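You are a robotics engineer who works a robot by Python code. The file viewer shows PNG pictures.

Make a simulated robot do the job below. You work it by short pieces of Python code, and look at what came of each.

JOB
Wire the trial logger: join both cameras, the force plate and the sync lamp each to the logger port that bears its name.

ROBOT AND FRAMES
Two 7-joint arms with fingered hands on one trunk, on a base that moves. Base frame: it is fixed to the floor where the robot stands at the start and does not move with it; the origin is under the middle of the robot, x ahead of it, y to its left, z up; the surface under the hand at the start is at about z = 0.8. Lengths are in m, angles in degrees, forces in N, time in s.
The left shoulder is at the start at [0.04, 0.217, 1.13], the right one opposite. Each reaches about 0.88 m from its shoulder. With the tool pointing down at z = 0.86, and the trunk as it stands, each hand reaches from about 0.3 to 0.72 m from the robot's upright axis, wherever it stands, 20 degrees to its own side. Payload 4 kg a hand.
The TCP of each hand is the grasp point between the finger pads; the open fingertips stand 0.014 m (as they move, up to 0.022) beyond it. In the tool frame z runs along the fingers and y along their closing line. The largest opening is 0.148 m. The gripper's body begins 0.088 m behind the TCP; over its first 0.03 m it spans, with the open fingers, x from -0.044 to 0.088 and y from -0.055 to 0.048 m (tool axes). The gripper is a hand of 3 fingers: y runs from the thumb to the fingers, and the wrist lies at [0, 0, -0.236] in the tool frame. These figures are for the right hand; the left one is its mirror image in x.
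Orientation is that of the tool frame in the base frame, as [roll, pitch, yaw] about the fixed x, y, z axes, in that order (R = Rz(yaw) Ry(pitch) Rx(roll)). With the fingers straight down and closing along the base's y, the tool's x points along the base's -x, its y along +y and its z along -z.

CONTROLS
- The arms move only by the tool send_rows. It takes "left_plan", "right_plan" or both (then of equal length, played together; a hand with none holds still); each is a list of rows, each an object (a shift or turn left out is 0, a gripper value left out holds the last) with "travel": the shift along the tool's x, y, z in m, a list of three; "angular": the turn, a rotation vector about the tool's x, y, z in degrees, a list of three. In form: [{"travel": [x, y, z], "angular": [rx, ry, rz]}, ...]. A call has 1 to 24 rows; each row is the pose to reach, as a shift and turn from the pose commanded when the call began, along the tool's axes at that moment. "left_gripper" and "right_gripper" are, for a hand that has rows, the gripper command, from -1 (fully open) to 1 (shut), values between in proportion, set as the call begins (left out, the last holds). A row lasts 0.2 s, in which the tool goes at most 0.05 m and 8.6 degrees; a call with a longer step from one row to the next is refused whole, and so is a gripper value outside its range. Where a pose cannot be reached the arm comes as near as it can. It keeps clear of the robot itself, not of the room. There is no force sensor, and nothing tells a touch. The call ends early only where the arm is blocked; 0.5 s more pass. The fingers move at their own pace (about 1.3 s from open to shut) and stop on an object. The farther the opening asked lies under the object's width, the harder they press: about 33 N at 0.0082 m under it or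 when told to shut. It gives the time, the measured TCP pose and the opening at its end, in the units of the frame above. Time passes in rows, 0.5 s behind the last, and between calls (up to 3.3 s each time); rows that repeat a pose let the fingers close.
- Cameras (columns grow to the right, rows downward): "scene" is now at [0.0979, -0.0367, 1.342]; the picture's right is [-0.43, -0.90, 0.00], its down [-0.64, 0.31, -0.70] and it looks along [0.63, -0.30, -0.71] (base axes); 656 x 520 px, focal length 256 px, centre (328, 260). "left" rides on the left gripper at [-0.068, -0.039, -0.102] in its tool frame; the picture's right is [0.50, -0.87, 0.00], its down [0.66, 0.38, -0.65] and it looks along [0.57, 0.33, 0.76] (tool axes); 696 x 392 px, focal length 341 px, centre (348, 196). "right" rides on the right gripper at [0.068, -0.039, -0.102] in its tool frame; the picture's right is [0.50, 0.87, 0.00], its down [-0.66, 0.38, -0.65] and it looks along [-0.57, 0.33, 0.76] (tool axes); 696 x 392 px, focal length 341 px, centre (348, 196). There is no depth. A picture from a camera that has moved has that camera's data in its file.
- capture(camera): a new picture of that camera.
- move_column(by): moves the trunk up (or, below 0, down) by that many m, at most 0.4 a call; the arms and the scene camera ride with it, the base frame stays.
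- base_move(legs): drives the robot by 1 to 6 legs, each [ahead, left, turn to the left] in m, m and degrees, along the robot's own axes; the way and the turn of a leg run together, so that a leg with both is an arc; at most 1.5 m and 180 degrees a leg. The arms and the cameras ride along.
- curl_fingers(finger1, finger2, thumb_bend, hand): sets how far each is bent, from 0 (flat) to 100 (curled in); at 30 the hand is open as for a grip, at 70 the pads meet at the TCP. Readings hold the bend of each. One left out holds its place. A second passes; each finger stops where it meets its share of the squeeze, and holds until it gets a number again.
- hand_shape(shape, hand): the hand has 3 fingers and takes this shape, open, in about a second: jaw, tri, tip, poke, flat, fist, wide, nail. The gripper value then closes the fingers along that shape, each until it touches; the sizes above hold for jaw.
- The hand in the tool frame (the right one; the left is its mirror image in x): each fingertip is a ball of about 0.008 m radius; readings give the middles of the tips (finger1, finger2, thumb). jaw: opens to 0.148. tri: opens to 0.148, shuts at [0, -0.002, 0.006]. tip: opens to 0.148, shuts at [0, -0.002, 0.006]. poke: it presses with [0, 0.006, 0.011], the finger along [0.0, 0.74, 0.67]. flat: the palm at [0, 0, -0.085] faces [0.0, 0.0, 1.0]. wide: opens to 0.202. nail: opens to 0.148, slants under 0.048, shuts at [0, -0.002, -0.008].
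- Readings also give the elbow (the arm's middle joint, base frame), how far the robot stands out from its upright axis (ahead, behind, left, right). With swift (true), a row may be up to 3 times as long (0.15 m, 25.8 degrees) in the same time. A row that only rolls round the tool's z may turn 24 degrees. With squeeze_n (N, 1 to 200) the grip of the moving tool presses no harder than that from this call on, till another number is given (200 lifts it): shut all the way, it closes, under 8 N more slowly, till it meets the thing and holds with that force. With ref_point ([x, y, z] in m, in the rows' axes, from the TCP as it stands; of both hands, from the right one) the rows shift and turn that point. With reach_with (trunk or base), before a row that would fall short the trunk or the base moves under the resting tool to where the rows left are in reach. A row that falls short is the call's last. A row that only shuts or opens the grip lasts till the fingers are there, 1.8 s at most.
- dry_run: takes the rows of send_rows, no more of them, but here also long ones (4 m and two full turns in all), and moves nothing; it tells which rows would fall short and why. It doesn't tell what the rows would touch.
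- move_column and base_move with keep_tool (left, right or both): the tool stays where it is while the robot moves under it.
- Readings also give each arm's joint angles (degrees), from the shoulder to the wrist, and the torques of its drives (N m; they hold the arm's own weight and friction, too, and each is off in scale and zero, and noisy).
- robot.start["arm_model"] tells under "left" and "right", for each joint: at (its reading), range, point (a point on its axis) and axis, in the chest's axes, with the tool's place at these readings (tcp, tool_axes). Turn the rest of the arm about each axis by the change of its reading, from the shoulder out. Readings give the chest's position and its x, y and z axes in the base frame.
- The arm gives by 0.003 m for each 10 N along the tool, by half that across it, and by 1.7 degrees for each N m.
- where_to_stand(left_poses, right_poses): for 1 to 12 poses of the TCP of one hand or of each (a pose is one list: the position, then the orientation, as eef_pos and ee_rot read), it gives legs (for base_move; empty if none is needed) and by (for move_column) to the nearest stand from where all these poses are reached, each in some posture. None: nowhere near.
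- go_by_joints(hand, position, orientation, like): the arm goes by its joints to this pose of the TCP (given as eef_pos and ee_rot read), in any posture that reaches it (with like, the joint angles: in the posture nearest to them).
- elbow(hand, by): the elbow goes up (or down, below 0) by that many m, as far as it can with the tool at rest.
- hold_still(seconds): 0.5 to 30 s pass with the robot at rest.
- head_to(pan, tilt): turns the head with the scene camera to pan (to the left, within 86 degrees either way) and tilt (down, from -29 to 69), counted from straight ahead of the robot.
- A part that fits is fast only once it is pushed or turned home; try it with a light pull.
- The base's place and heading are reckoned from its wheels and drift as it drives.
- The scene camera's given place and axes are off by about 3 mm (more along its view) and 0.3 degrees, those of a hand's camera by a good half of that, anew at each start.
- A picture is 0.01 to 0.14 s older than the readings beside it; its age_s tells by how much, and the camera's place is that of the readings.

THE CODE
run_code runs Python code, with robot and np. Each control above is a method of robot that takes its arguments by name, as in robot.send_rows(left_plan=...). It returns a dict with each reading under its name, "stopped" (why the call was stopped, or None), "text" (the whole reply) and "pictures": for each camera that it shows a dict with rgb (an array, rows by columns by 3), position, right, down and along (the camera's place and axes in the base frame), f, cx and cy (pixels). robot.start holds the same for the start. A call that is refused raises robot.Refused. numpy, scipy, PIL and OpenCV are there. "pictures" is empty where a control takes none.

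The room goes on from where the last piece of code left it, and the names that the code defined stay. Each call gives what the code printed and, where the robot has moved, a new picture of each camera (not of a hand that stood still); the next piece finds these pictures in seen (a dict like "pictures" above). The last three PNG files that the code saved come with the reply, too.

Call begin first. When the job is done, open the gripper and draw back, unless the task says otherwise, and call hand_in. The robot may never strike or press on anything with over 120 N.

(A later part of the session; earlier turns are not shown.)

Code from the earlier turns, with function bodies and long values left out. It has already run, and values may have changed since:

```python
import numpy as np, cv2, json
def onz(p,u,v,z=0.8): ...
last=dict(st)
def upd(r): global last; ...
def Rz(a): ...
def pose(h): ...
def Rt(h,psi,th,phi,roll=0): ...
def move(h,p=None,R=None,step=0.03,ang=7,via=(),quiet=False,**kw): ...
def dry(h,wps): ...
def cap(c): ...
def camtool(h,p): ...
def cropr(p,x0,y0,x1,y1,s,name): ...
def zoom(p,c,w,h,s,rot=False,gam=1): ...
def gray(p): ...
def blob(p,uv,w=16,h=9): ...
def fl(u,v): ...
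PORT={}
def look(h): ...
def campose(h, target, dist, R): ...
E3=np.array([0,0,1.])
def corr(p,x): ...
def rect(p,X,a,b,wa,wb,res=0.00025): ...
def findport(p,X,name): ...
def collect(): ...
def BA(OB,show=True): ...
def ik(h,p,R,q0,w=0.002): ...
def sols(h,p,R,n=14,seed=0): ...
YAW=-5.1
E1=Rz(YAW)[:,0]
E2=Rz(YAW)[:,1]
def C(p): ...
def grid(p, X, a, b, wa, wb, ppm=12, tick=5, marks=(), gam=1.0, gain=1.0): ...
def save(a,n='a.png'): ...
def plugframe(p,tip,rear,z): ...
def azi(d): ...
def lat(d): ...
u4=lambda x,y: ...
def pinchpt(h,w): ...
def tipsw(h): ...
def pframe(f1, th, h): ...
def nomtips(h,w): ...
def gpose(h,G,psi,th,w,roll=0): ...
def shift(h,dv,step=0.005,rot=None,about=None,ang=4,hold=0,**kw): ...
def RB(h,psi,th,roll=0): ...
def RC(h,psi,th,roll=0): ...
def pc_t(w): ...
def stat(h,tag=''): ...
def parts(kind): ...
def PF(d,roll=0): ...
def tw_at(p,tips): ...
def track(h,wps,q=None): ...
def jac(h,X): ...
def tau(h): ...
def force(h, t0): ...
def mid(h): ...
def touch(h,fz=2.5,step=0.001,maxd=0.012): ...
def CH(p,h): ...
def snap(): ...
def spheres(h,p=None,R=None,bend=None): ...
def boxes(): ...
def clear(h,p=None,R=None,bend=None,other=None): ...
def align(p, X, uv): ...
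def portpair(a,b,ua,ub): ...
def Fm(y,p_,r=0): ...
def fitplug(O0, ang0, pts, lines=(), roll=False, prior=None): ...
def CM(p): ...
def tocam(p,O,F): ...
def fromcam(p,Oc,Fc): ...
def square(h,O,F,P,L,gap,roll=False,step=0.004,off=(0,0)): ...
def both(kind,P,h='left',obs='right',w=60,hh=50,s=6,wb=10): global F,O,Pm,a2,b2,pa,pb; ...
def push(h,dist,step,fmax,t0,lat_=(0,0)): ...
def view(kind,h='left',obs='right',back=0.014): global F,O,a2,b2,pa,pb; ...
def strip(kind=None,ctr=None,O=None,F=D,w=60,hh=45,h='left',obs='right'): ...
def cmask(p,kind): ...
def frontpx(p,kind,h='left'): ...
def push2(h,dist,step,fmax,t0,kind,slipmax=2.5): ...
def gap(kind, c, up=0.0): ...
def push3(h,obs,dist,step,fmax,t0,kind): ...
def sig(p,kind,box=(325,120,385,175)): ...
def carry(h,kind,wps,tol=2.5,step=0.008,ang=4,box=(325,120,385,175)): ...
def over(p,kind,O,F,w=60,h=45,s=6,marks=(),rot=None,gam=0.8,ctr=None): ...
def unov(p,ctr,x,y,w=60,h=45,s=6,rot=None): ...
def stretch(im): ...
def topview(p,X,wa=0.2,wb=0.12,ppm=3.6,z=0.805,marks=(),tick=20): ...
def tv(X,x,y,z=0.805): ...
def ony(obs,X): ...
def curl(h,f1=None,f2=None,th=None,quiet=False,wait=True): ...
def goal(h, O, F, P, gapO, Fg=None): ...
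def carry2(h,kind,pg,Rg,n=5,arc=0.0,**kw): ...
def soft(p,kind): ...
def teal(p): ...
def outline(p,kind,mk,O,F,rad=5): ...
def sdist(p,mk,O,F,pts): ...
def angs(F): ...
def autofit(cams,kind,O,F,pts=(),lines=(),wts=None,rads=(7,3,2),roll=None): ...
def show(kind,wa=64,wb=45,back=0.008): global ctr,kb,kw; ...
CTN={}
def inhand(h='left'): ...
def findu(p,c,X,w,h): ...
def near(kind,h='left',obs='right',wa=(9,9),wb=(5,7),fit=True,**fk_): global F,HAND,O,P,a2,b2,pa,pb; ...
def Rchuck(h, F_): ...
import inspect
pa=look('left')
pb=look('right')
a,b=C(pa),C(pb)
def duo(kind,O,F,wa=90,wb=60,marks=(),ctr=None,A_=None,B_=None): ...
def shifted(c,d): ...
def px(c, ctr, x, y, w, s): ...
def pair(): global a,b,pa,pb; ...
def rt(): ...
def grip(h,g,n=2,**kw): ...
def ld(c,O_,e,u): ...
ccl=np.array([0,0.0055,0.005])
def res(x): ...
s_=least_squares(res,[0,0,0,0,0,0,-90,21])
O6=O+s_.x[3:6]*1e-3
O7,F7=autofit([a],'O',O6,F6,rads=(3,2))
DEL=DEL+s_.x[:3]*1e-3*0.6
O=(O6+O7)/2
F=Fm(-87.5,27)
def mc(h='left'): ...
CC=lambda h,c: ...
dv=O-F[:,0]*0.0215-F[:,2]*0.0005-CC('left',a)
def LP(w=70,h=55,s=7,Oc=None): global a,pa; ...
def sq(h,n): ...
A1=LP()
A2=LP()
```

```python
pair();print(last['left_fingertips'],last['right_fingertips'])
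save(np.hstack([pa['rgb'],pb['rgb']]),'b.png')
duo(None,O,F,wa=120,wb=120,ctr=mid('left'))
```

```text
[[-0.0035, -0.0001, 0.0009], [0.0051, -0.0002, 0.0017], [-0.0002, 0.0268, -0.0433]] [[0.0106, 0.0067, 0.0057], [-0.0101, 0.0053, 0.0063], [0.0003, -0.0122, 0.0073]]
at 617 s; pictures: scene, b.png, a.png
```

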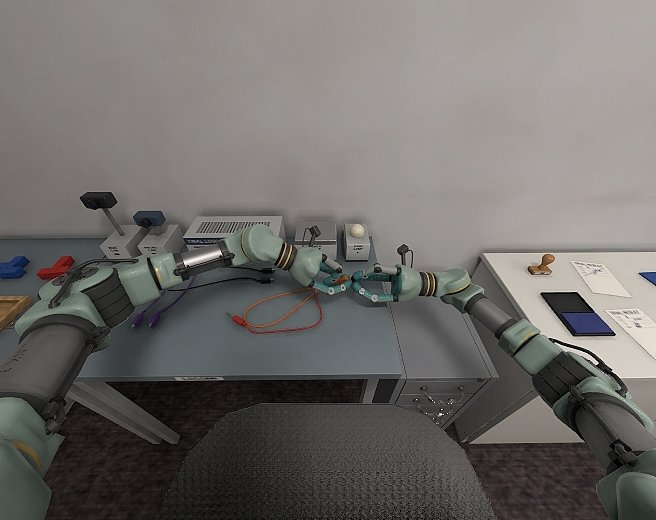

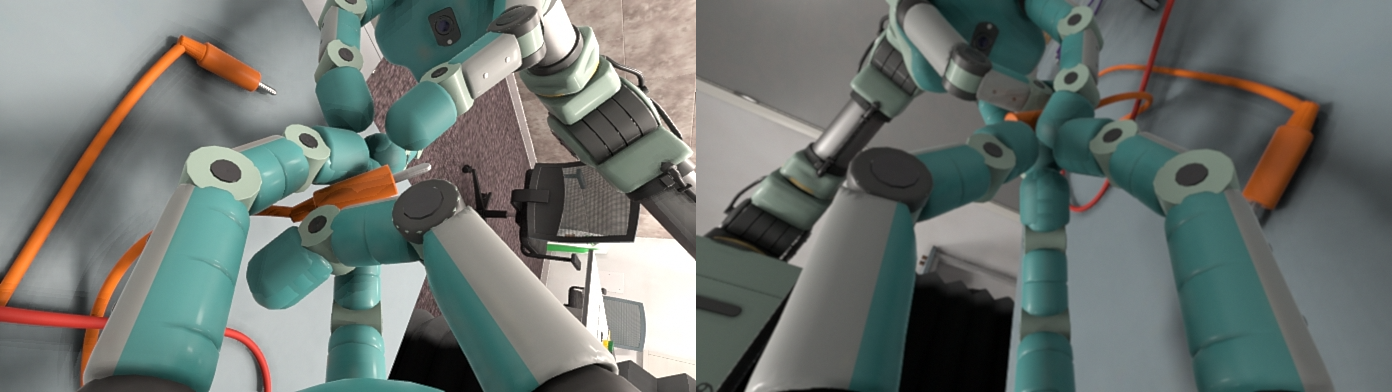

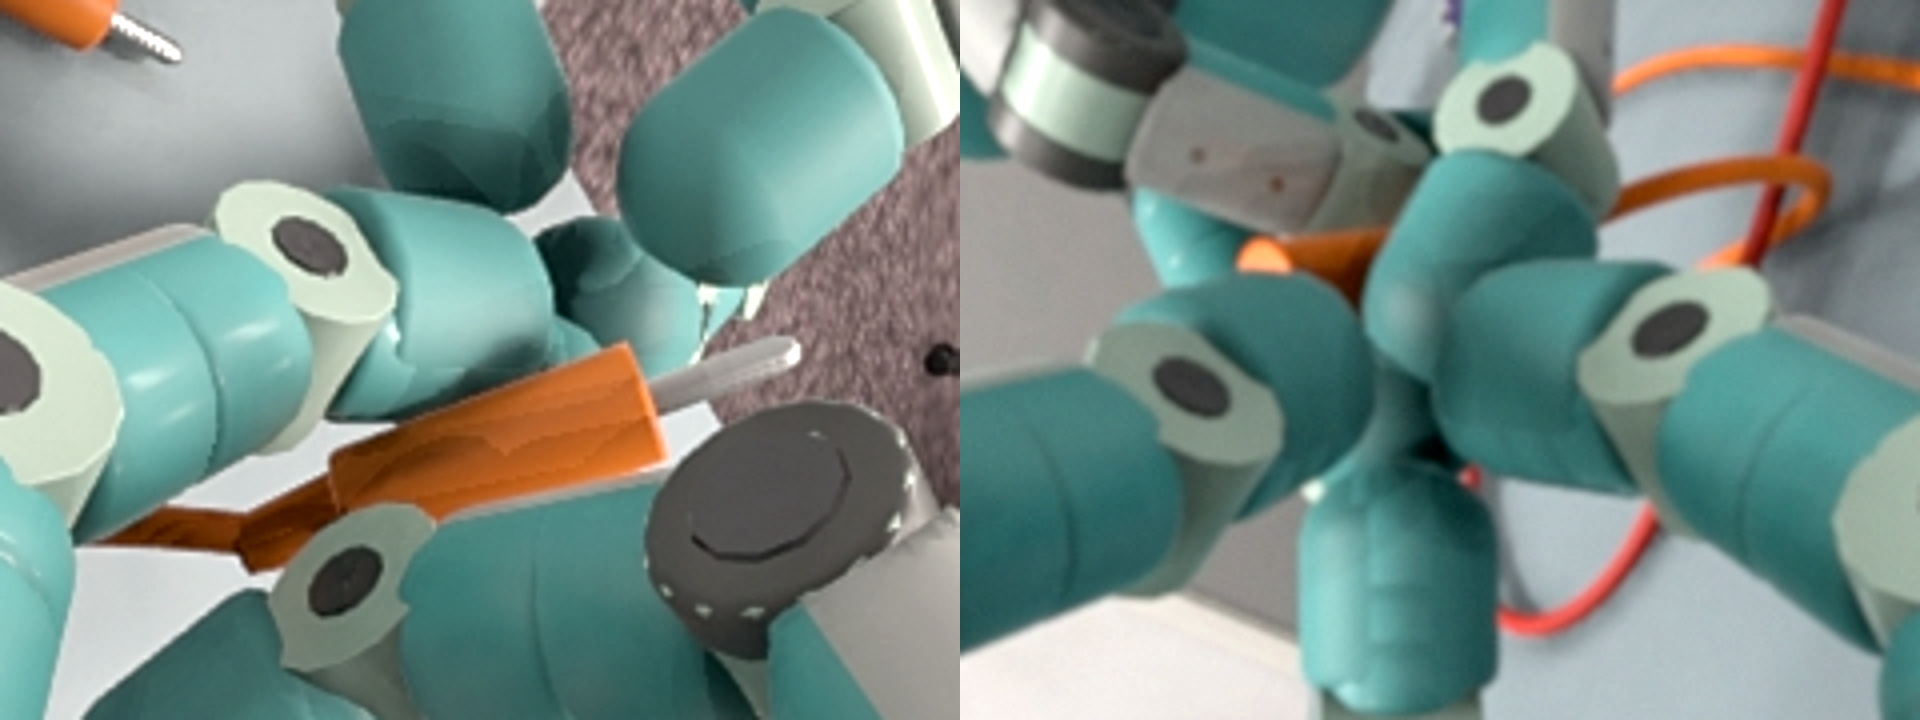

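```python
shift('right',[-0.005,-0.06,0.012],step=0.01)
move('right',[0.50,-0.68,0.92],Rt('right',90,55,-120))
print(mid('left'),clear('left'))
ims=[]
for k in range(3):
    shift('left',[-0.011,-0.003,-0.014],step=0.003);ims.append(cap('left')['rgb']);print(mid('left'),clear('left'))
save(np.vstack(ims))
```

```text
right at [ 0.4997 -0.6795  0.9188] err mm [-0.3  0.5 -1.2] deg [-0.1 -0.   0. ] q [73.3, 52.7, -74.6, 80.0, -71.9, 82.3, -38.6]
[ 0.5189 -0.525   0.8728] {'desk': 57, 'FP': 86, 'other': 138}
[ 0.5087 -0.5276  0.8579] {'desk': 42, 'FP': 82, 'other': 140}
[ 0.4957 -0.5327  0.8446] {'desk': 28, 'FP': 84, 'other': 140}
[ 0.4854 -0.5328  0.831 ] {'desk': 15, 'FP': 87, 'other': 143}
at 628 s; pictures: scene, right, left, a.png
```

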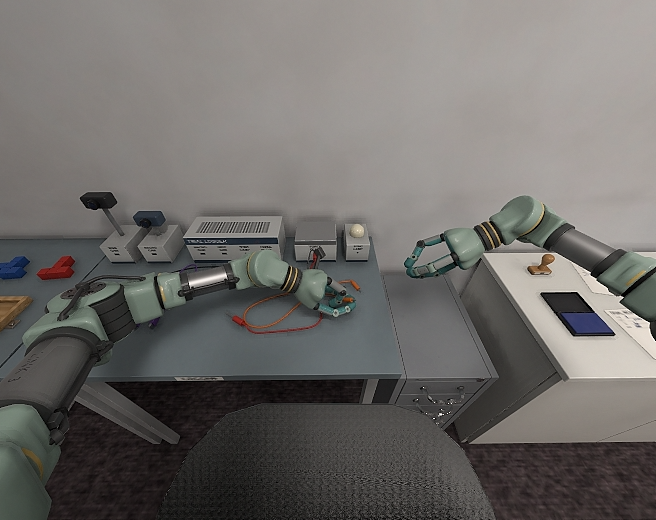

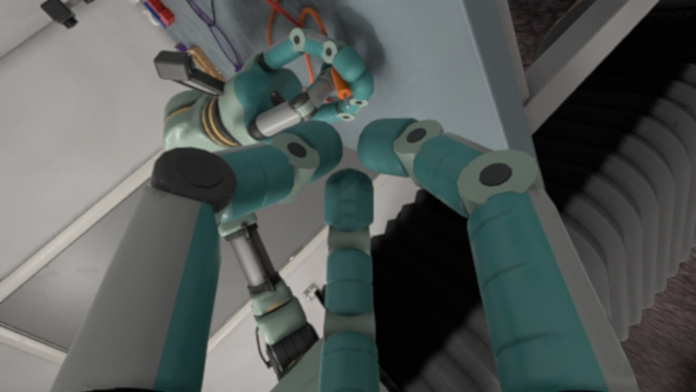

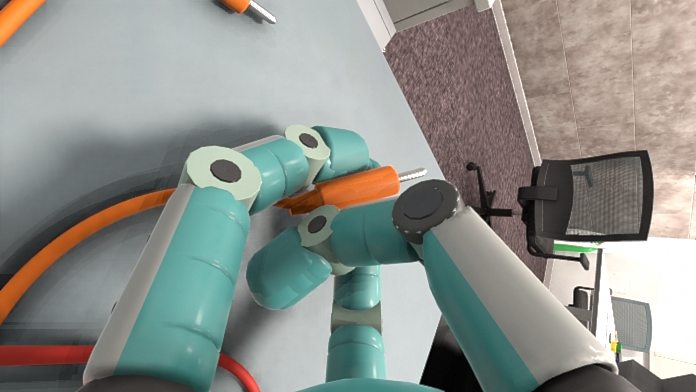

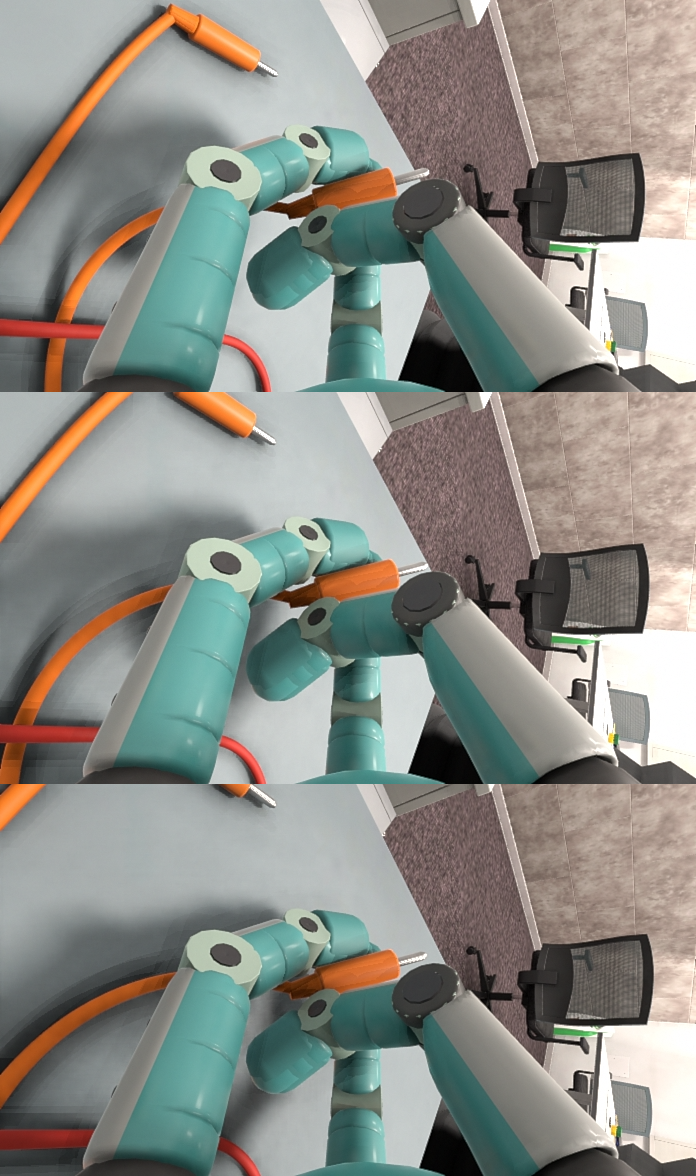

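```python
c_=np.mean(last['left_fingertips'][:2],0)
R=RC('left',-90,35);G=np.array([0.482,-0.537,0.816])
print(clear('left',G-R@c_,R));track('left',[('x',G-R@c_,R)])
move('left',G-R@c_,R,step=0.003,ang=3)
ims=[cap('left')['rgb']]
for bnd in (70,68,66):
    curl('left',bnd,bnd);ims.append(cap('left')['rgb'])
save(np.vstack([np.hstack(ims[:2]),np.hstack(ims[2:])]))
```

```text
{'desk': 4, 'FP': 93, 'other': 122}
x [  77.   21.  -91.   89. -104.   61.  -42.] err 0.0 margin 44 elbow [ 0.3948 -0.143   1.0438] wrist [ 0.4949 -0.4016  1.01  ]
left at [ 0.4835 -0.5372  0.8175] err mm [ 0.6 -1.   0.5] deg [ 0.1 -0.  -0.3] q [87.7, 19.4, -107.6, 90.3, -88.2, 45.4, -39.5]
bend [70.0, 70.0, 100.0] tips [[-7.0, 3.7, 6.2], [6.6, 4.6, 5.0], [0.0, 27.3, -42.6]]
bend [68.0, 69.0, 100.0] tips [[-9.8, 6.7, 5.7], [7.9, 4.5, 6.0], [-0.3, 28.6, -40.2]]
bend [67.0, 66.0, 100.0] tips [[-12.8, 5.7, 6.4], [13.4, 7.1, 5.3], [-0.4, 28.5, -39.0]]
at 637 s; pictures: scene, left, a.png
```

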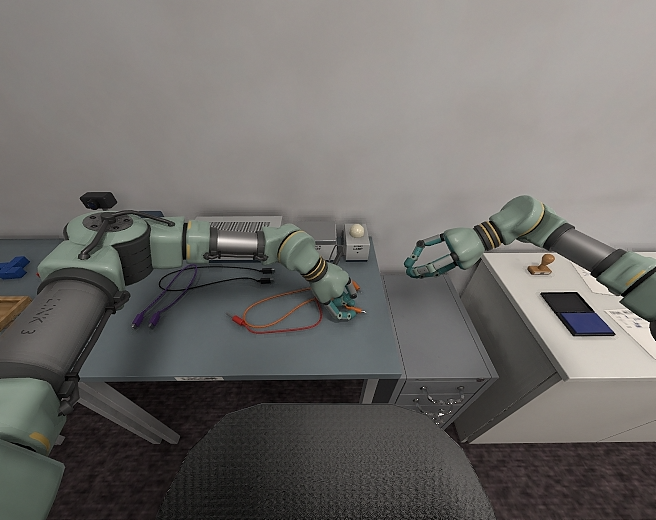

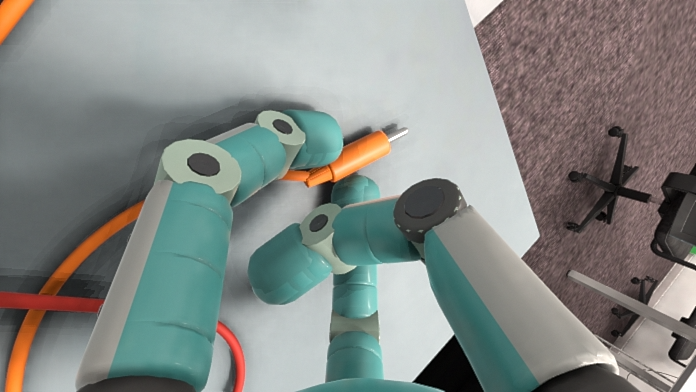

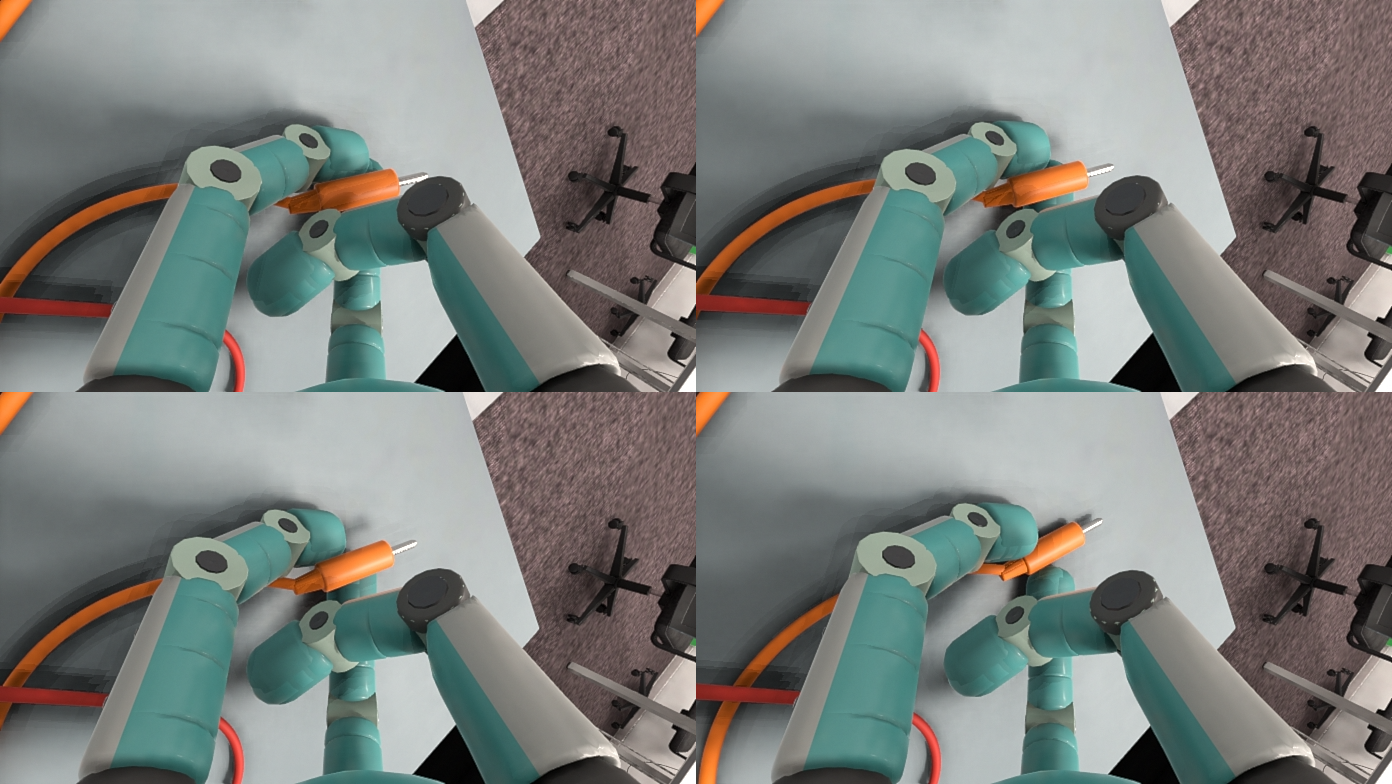

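```python
curl('left',61,61)
shift('left',[0,0.025,0.04],step=0.01)
pa=look('left');a=C(pa)
def RH(h,psi,tilt,roll=0): return Rchuck(h,Fm(psi+180,tilt))@Rz(roll)   # chuck from the rear, hand raised by tilt
print(RH('left',0,10))
for h in ('left','right'):
  for tilt in (10,15):
    R=RH(h,0,tilt);p=PORT['SL']-E1*0.026
    print(h,tilt,clear(h,p,R,bend=(68,68,68)));track(h,[('SL',p,R),('SL-60',p-E1*0.06,R)])
```

```text
bend [63.0, 64.0, 100.0] tips [[-19.0, 11.7, 3.2], [18.6, 13.9, 2.1], [0.3, 27.6, -39.9]]
[[-0.0889 -0.173   0.9809]
 [-0.996   0.0154 -0.0875]
 [ 0.     -0.9848 -0.1736]]
left 10 {'desk': 12, 'SL': 9, 'other': 65}
SL [  19.  -23.   -5.   70. -164.    3.  -36.] err 1.066 margin 0 elbow [ 0.1663 -0.369   0.819 ] wrist [ 0.4285 -0.4642  0.804 ]
SL-60 [   7.  -23.  -10.   84. -164.    5.  -39.] err 1.119 margin 0 elbow [ 0.0985 -0.3643  0.7978] wrist [ 0.3625 -0.4556  0.7956]
left 15 {'desk': 16, 'SL': 8, 'other': 61}
SL [  96.  -23. -147.   71. -164.   79.  115.] err 0.311 margin 0 elbow [ 0.357  -0.4007  1.1326] wrist [ 0.4165 -0.5809  0.9275]
SL-60 [ 102.  -23. -147.   87. -164.   85.  121.] err 0.448 margin 0 elbow [ 0.3539 -0.4005  1.1713] wrist [ 0.3711 -0.5607  0.943 ]
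right 10 {'desk': 12, 'SL': 9, 'other': 10}
SL [ 43.  22. -66.  96.  -8. -75. -80.] err 0.0 margin 45 elbow [ 0.2322 -0.7793  0.8775] wrist [ 0.4033 -0.5585  0.8808]
SL-60 [ 34.  24. -63. 108.  -9. -82. -82.] err 0.0 margin 36 elbow [ 0.1929 -0.7863  0.8495] wrist [ 0.3436 -0.5532  0.8808]
right 15 {'desk': 16, 'SL': 8, 'other': 9}
SL [ 45.  23. -67.  98.   2. -78. -81.] err 0.0 margin 46 elbow [ 0.2427 -0.784   0.8904] wrist [ 0.4078 -0.5589  0.9008]
SL-60 [ 37.  24. -64. 110.   0. -87. -84.] err 0.0 margin 34 elbow [ 0.2045 -0.7897  0.8597] wrist [ 0.348  -0.5536  0.9008]
at 643 s; pictures: scene, left
```

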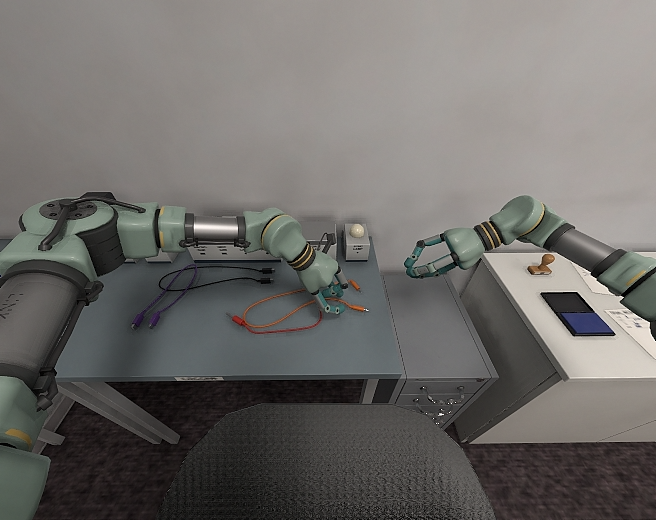

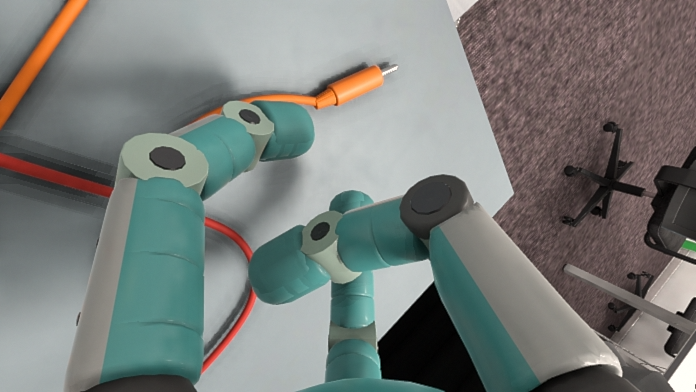

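```python
u=onz(a,*[357,85],0.8065) if False else None
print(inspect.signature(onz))
for db in (0.2,0.26,0.32):
    s=E2*db;print('---- base right by',db)
    q=None
    for nm,p,R in [('ho',np.array([0.52,-0.55,0.88]),RH('left',-90,5)),('mid',np.array([0.55,-0.56,0.87]),RH('left',-45,10)),('SL-60',PORT['SL']-E1*0.086,RH('left',0,12)),('SL',PORT['SL']-E1*0.026,RH('left',0,12))]:
        q=track('left',[(nm,p+s,R)],q)
    q=None
    for nm,p,R in [('pick',np.array([0.48,-0.57,0.81]),RC('right',90,35)),('ho',np.array([0.52,-0.57,0.88]),RC('right',90,40)),('obs',PORT['SL']-0.07*E1-0.125*E2+[0,0,0.012],Rt('right',72,35,178))]:
        q=track('right',[(nm,p+s,R)],q)
```

```text
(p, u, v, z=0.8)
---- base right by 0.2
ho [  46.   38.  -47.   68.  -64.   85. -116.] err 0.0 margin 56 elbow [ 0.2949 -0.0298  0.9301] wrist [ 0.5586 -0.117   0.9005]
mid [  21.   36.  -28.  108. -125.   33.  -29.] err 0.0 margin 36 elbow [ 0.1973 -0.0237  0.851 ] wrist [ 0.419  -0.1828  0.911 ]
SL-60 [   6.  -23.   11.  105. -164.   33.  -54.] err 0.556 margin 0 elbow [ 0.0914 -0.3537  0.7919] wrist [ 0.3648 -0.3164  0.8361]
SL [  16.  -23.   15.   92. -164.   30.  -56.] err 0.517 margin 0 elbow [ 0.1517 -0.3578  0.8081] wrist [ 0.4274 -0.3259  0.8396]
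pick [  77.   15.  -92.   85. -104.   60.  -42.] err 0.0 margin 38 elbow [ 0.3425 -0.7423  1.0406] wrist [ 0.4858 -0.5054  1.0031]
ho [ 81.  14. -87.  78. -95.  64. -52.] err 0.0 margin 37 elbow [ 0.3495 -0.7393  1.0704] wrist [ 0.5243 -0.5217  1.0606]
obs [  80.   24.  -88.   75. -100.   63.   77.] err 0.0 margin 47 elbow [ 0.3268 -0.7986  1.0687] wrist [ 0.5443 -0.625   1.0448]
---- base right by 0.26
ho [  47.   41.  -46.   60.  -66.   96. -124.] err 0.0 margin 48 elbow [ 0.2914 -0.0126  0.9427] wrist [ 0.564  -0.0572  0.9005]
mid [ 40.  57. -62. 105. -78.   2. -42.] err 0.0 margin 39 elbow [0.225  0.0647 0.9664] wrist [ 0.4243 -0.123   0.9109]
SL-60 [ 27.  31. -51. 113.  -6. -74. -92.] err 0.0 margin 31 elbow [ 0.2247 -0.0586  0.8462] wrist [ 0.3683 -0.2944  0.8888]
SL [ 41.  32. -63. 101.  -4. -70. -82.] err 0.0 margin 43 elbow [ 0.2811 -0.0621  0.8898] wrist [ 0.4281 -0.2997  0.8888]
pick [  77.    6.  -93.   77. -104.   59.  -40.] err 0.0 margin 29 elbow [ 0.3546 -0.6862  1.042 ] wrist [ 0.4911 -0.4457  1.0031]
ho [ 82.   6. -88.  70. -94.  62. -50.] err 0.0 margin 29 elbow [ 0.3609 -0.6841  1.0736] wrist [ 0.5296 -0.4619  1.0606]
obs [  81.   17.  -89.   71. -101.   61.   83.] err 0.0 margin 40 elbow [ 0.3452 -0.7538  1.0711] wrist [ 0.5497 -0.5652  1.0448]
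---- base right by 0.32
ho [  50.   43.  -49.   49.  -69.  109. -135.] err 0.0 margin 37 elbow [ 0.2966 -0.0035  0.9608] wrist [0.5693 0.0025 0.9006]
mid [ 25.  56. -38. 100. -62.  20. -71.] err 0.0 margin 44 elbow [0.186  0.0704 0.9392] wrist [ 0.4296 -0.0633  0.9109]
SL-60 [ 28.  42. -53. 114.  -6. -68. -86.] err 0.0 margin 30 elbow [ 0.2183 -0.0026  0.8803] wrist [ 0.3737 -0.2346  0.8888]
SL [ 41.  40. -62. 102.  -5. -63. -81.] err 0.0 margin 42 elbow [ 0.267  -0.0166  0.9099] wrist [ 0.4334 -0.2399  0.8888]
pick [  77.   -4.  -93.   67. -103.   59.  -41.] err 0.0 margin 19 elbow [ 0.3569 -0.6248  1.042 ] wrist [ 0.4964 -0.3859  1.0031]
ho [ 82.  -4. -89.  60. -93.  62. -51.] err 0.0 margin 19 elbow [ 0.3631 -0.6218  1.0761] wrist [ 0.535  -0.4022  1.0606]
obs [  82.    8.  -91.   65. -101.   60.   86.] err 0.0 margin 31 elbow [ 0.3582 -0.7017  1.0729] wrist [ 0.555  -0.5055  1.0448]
at 643 s; pictures: none, as the robot has not moved
```

```python
move('right',[0.46,-0.70,0.97],Rt('right',80,30,-120))
r=upd(robot.head_to(pan=-80,tilt=55));save(cap('scene')['rgb'],'b.png');ps=cap('scene')
r=upd(robot.head_to(pan=0,tilt=42))
print(last['stands out'])
```

```text
right at [ 0.4598 -0.7011  0.97  ] err mm [-0.2 -1.1  0. ] deg [ 0.2 -0.   0.1] q [93.6, 58.3, -85.2, 101.1, -93.6, 87.0, -4.6]
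[0.601, 0.276, 0.409, 0.583]
at 648 s; pictures: scene, right, b.png
```

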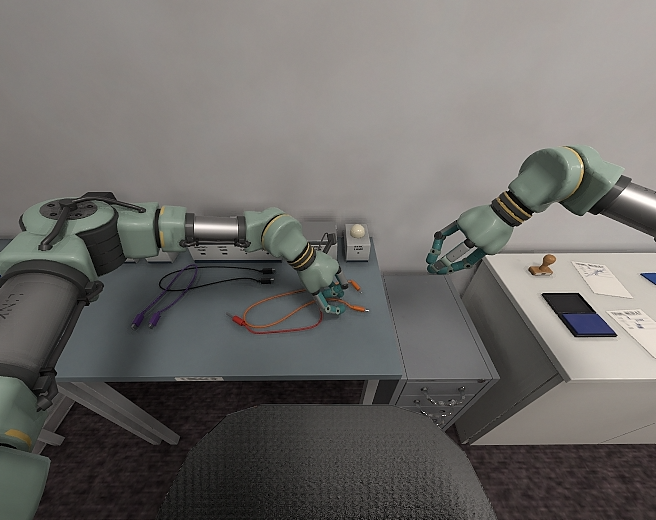

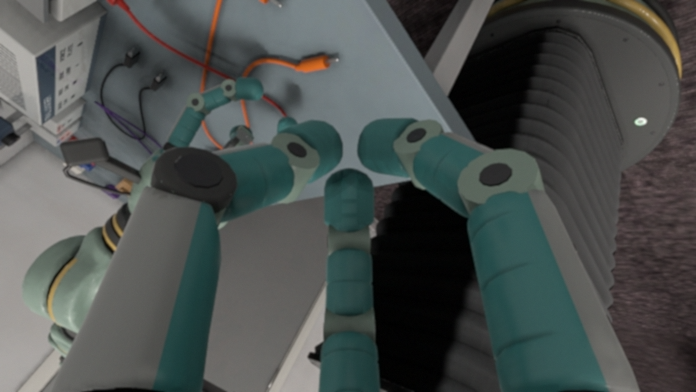

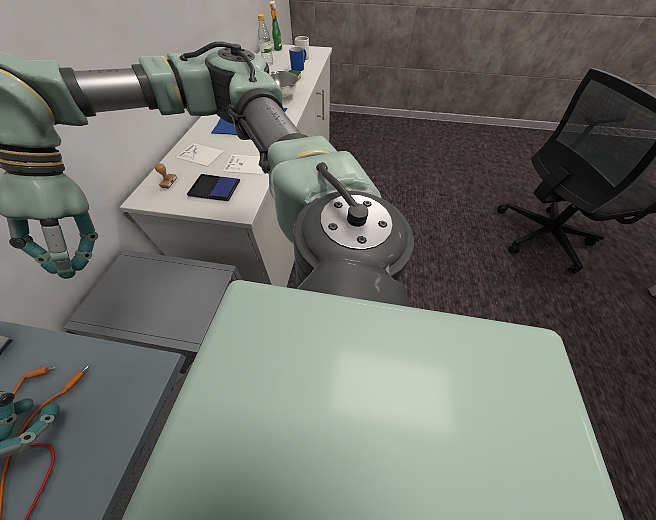

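```python
move('left',[0.47,-0.40,0.93],RC('left',-80,35))
r=upd(robot.base_move(legs=[[0,-0.25,0]]));print(r['stopped'],r['robot x, y, heading'])
print(pose('left')[0],pose('right')[0])
```

```text
left at [ 0.4712 -0.4004  0.9288] err mm [ 1.2 -0.4 -1.2] deg [ 0.1 -0.2  0.2] q [103.2, 42.9, -107.6, 112.6, -88.9, 51.7, -29.9]
None [-0.0432, -0.6707, -5.4]
[ 0.4459 -0.6506  0.9308] [ 0.4373 -0.9506  0.9694]
at 652 s; pictures: scene, right, left
```

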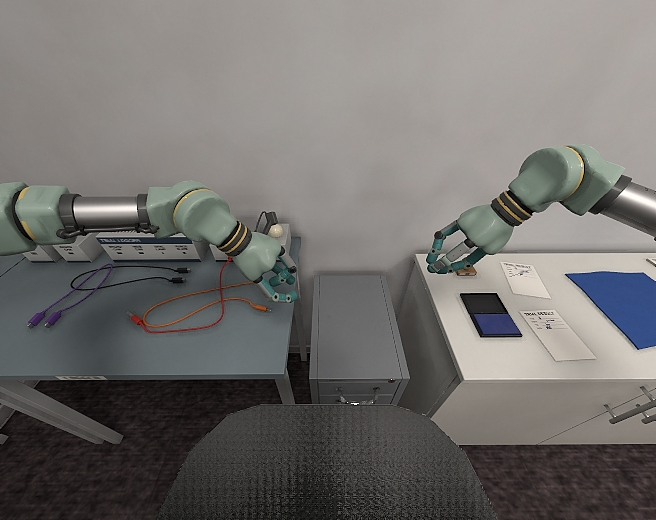

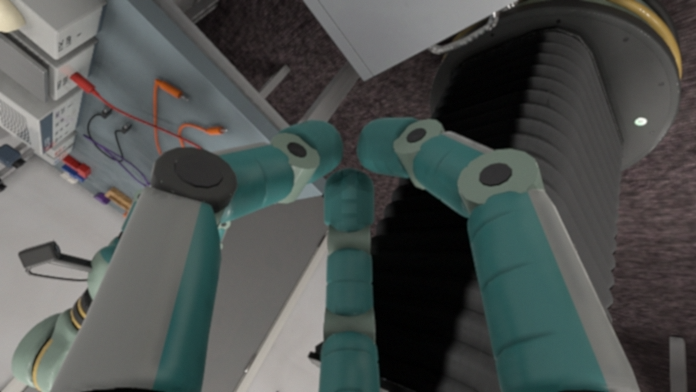

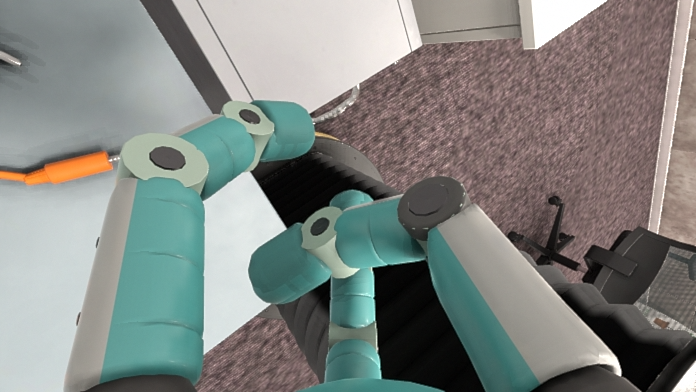

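```python
Rl=RC('left',-90,55);pl=np.array([0.48,-0.49,0.865])
print(clear('left',pl,Rl,bend=(55,55,55)));track('left',[('o',pl,Rl)])
move('left',pl,Rl,via=[(pl+[0,0,0.06],RC('left',-88,45))])
curl('left',52,52,52)
curl('right',61,61,None);curl('right',None,None,100)
Rr=RC('right',80,35);pr=np.array([0.475,-0.62,0.87])
print(clear('right',pr,Rr));track('right',[('o',pr,Rr)])
move('right',pr,Rr,via=[(pr+[0,-0.08,0.06],Rr)])
DEL=np.zeros(3);pair()
save(np.hstack([pa['rgb'],pb['rgb']]),'b.png')
```

```text
{'desk': 34, 'FP': 116, 'other': 414}
o [  60.   58.  -65.   85.  -76.   81. -101.] err 0.0 margin 59 elbow [ 0.2416 -0.187   1.0211] wrist [ 0.4972 -0.2978  1.0001]
left at [ 0.4807 -0.4908  0.8634] err mm [ 0.7 -0.8 -1.6] deg [0.1 0.3 0.4] q [80.8, 60.1, -97.8, 85.8, -54.2, 68.9, -107.1]
bend [52.0, 52.0, 52.0] tips [[-35.3, 20.9, 6.2], [34.0, 20.5, 5.8], [0.5, -41.3, 6.1]]
bend [61.0, 61.0, 68.0] tips [[21.3, 11.7, 6.2], [-20.5, 11.9, 6.3], [0.3, -12.2, 7.3]]
bend [61.0, 61.0, 99.0] tips [[21.3, 11.7, 6.2], [-20.5, 11.9, 6.3], [0.1, 27.9, -31.3]]
{'desk': 45, 'bulb': 147, 'other': 79}
o [  85.   17.  -93.   94. -109.   59.  -20.] err 0.0 margin 40 elbow [ 0.3251 -1.0041  1.0862] wrist [ 0.4398 -0.7505  1.0631]
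right at [ 0.4766 -0.6208  0.8692] err mm [ 1.6 -0.8 -0.8] deg [-0.2 -0.  -0.3] q [82.5, 17.3, -89.6, 95.2, -113.2, 63.1, -19.7]
at 668 s; pictures: scene, right, left, b.png
```

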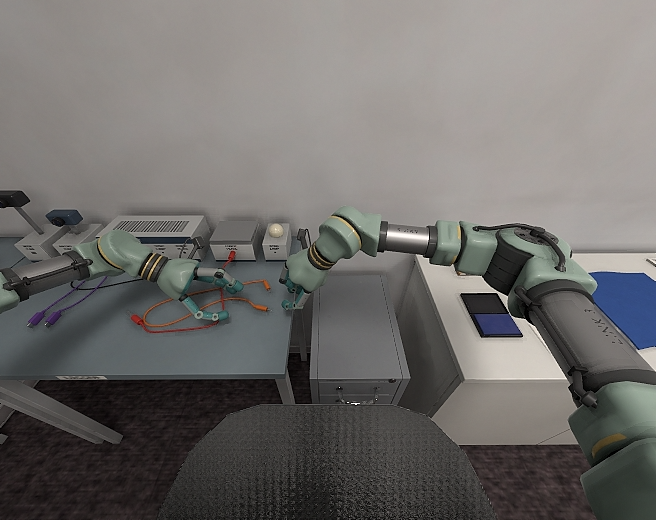

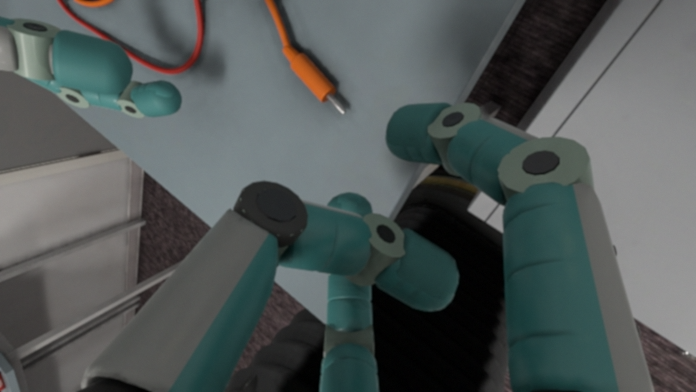

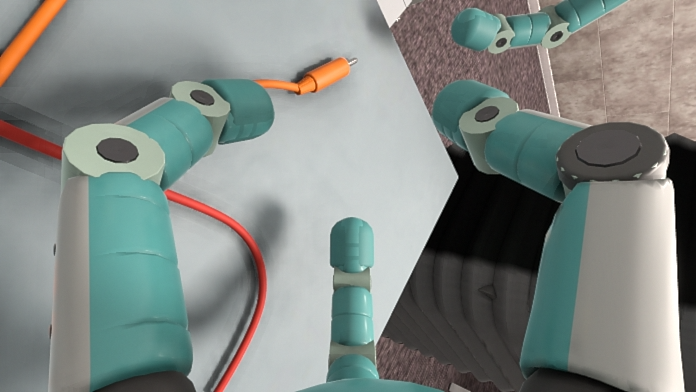

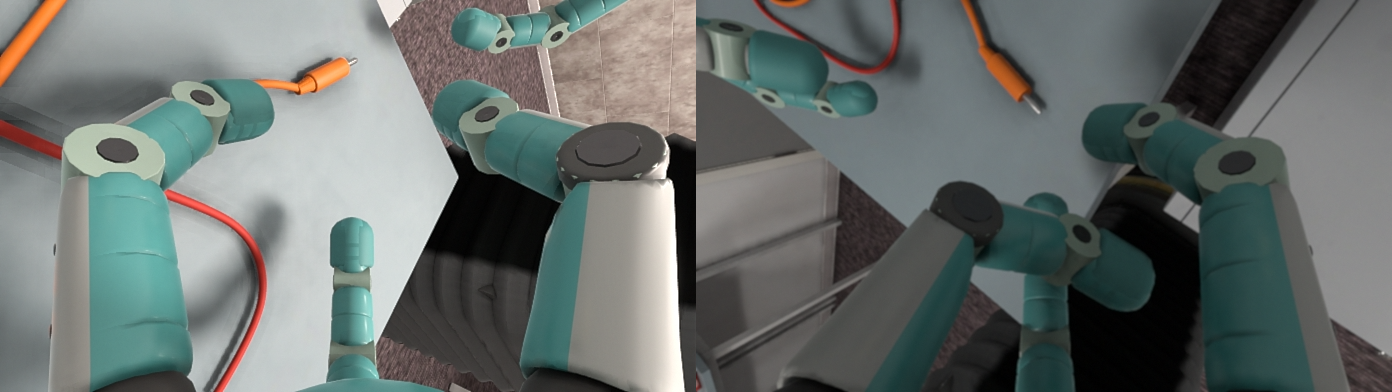

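```python
zc=0.8065
def ondesk(c,tip,rear,L=0.0135,z=zc):
    A=onz(c,*tip,z);B=onz(c,*rear,z);e=(A-B);n=np.linalg.norm(e);e/=n
    return A-e*L,Fm(np.degrees(np.arctan2(e[1],e[0]))-YAW,0),n
Oa,Fa,n=ondesk(a,(355,60),(302,87));print(Oa,angs(Fa),n)
Ob,Fb,n=ondesk(b,(343,111),(286,49));print(Ob,angs(Fb),n)
O,F=Ob,Fb
psi=angs(F)[0]+180
Rr=RC('right',psi,35);ccl=np.array([0,0.0055,0.006])
G=O-F[:,0]*0.006+E3*0.018
move('right',G-Rr@ccl,Rr,step=0.01)
pair()
duo('O',O,F,wa=60,wb=80,marks=list(tipsw('right')[:2]))
```

```text
[ 0.4783 -0.5656  0.8065] [-106.5799   -0.        0.    ] 0.04614959588307767
[ 0.4796 -0.5675  0.8065] [-105.732   -0.       0.   ] 0.05079470754562179
right at [ 0.4823 -0.5609  0.8331] err mm [ 0.2 -0.   0.5] deg [0.3 0.2 0.3] q [78.7, 8.3, -91.2, 88.9, -121.8, 60.6, -8.7]
at 671 s; pictures: scene, right, a.png
```

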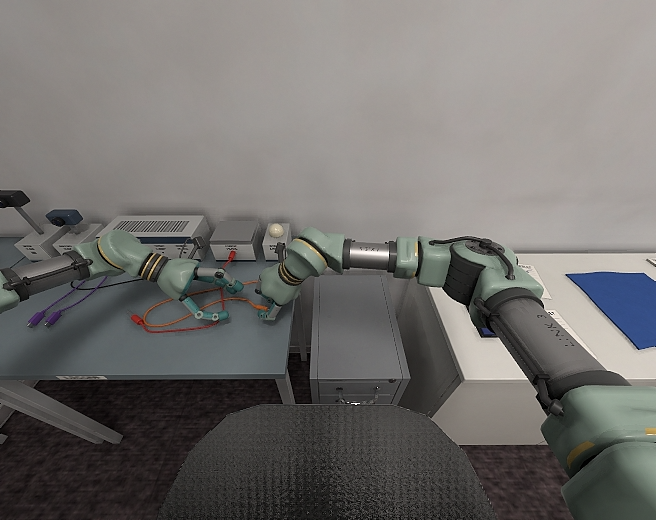

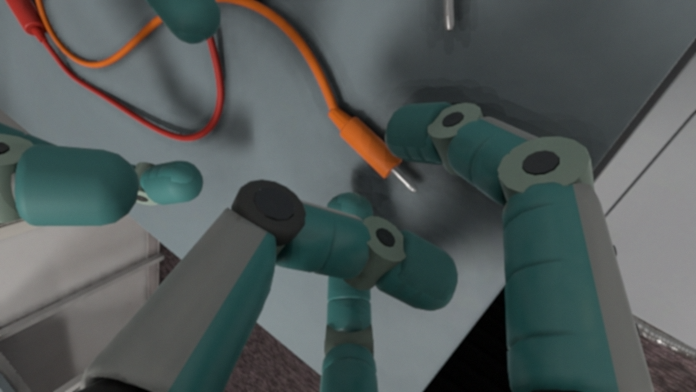

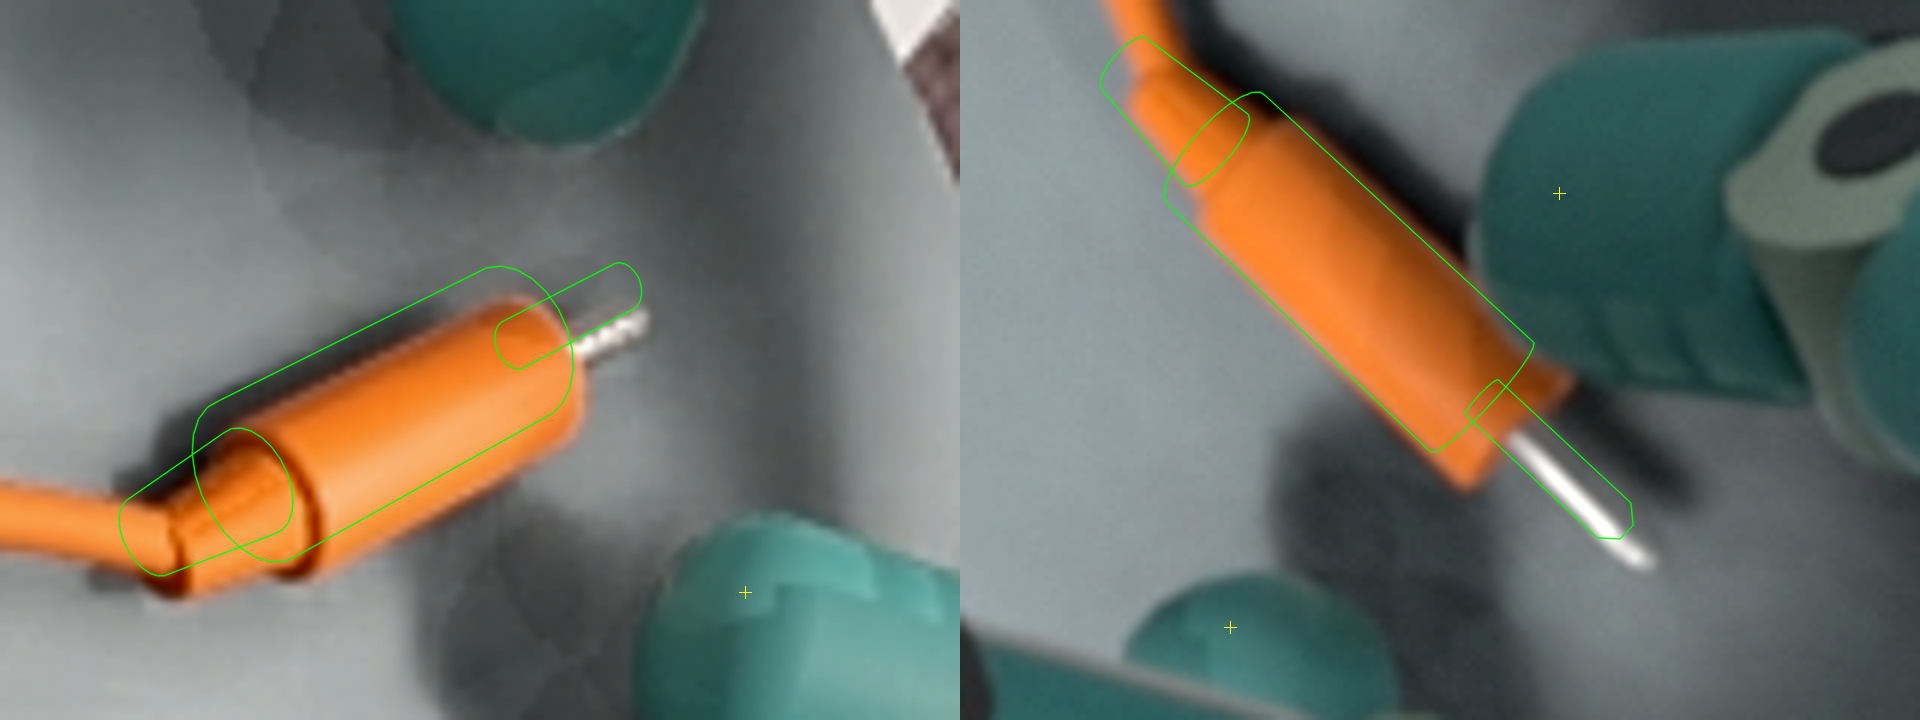

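```python
ctr=O-F[:,0]*0.004
Ob,Fb,n=ondesk(b,px(b,ctr,1648-960,562,80,6),px(b,ctr,1150-960,85,80,6));print(Ob,angs(Fb),n)
O,F=Ob,Fb
psi=angs(F)[0]+180;Rr=RC('right',psi,35)
curl('right',63,63)
G=O-F[:,0]*0.0055+E3*0.008
dv=G-Rr@ccl;move('right',dv,Rr,step=0.004,squeeze_n=6)
stat('right')
pair();duo('O',O,F,wa=60,wb=80,marks=list(tipsw('right')[:2]))
```

```text
[ 0.4779 -0.5708  0.8065] [-106.5855   -0.        0.    ] 0.05245756777677819
bend [63.0, 63.0, 100.0] tips [[18.2, 10.1, 6.1], [-17.8, 10.8, 5.9], [0.0, 28.7, -38.2]]
right at [ 0.4785 -0.5654  0.8233] err mm [-1.8 -0.7  0.7] deg [-0.2  0.3  0.1] q [78.0, 8.6, -91.9, 89.7, -123.9, 60.6, -6.4]
 tip z [12.5 12.4 38.9] tips [[18.2, 10.1, 6.1], [-17.8, 10.8, 5.9], [0.0, 28.0, -38.4]] tau [23.81, -0.68, 7.87, 1.08, -0.14, -0.65, 0.05]
at 675 s; pictures: scene, right, a.png
```

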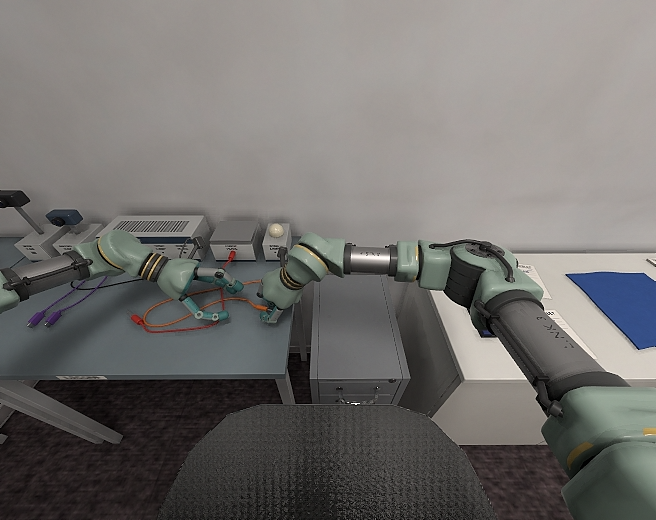

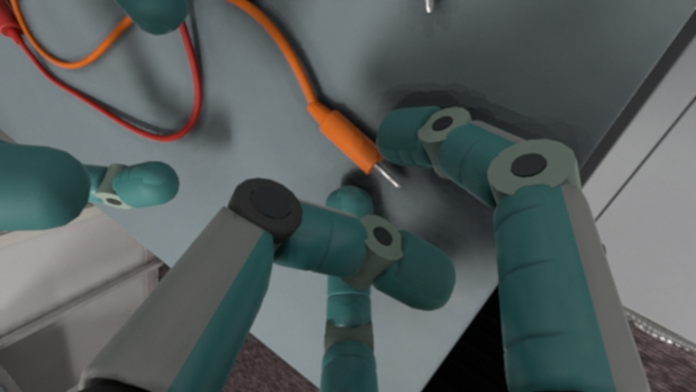

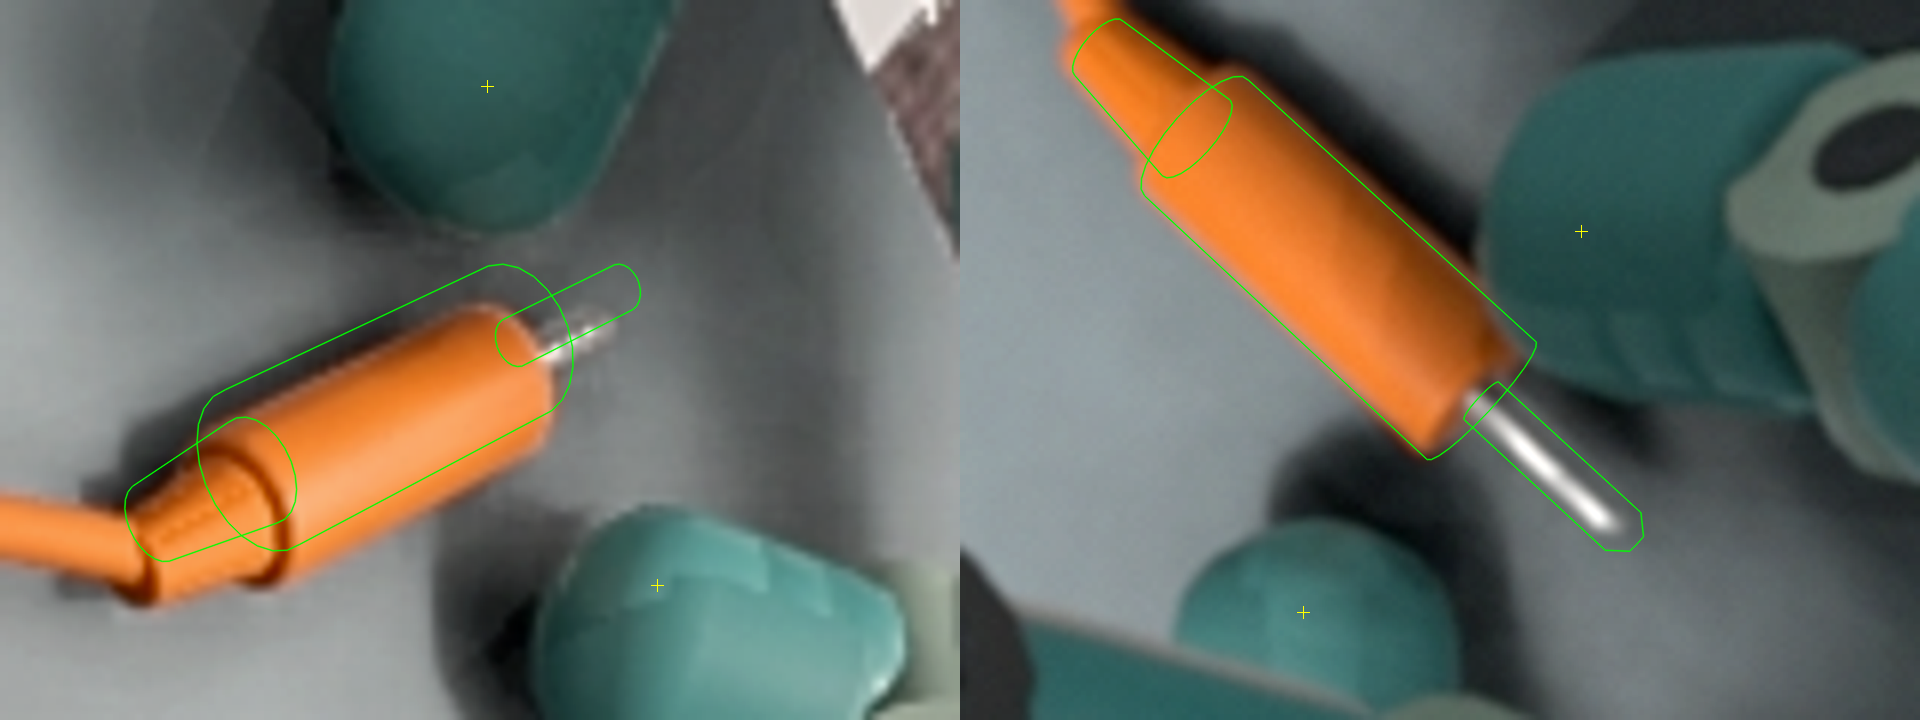

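```python
O=O-F[:,0]*0.0013
m=CC('right',b);dv=O-F[:,0]*0.0055-m;dv[2]=0;print(np.round(dv@F*1e3,1))
shift('right',dv,step=0.002)
curl('right',65.5,65.5)
t0=touch('right',fz=3,step=0.0012)
pair();print(np.round((tipsw('right')[:2]-O)@F*1e3,1),np.round((CC('right',b)-O)@F*1e3,1));duo('O',O,F,wa=60,wb=80,marks=list(tipsw('right')[:2]))
```

```text
[-3.5  2.2  0. ]
bend [65.0, 65.0, 100.0] tips [[15.4, 9.0, 5.8], [-15.1, 8.6, 5.4], [-0.8, 27.6, -38.0]]
  z [10.8 11.4] F [-0.1 -0.6  0.7]
  z [10.4 11. ] F [0.3 0.3 0.1]
  z [ 9.4 11. ] F [-0.1 -0.9  2.1]
  z [9.6 9.7] F [ 0.3 -1.9  7.1]
[[ -3.6  15.4   2.8]
 [ -4.1 -14.2   2.6]] [-5.9 -1.1  3.4]
at 681 s; pictures: scene, right, a.png
```

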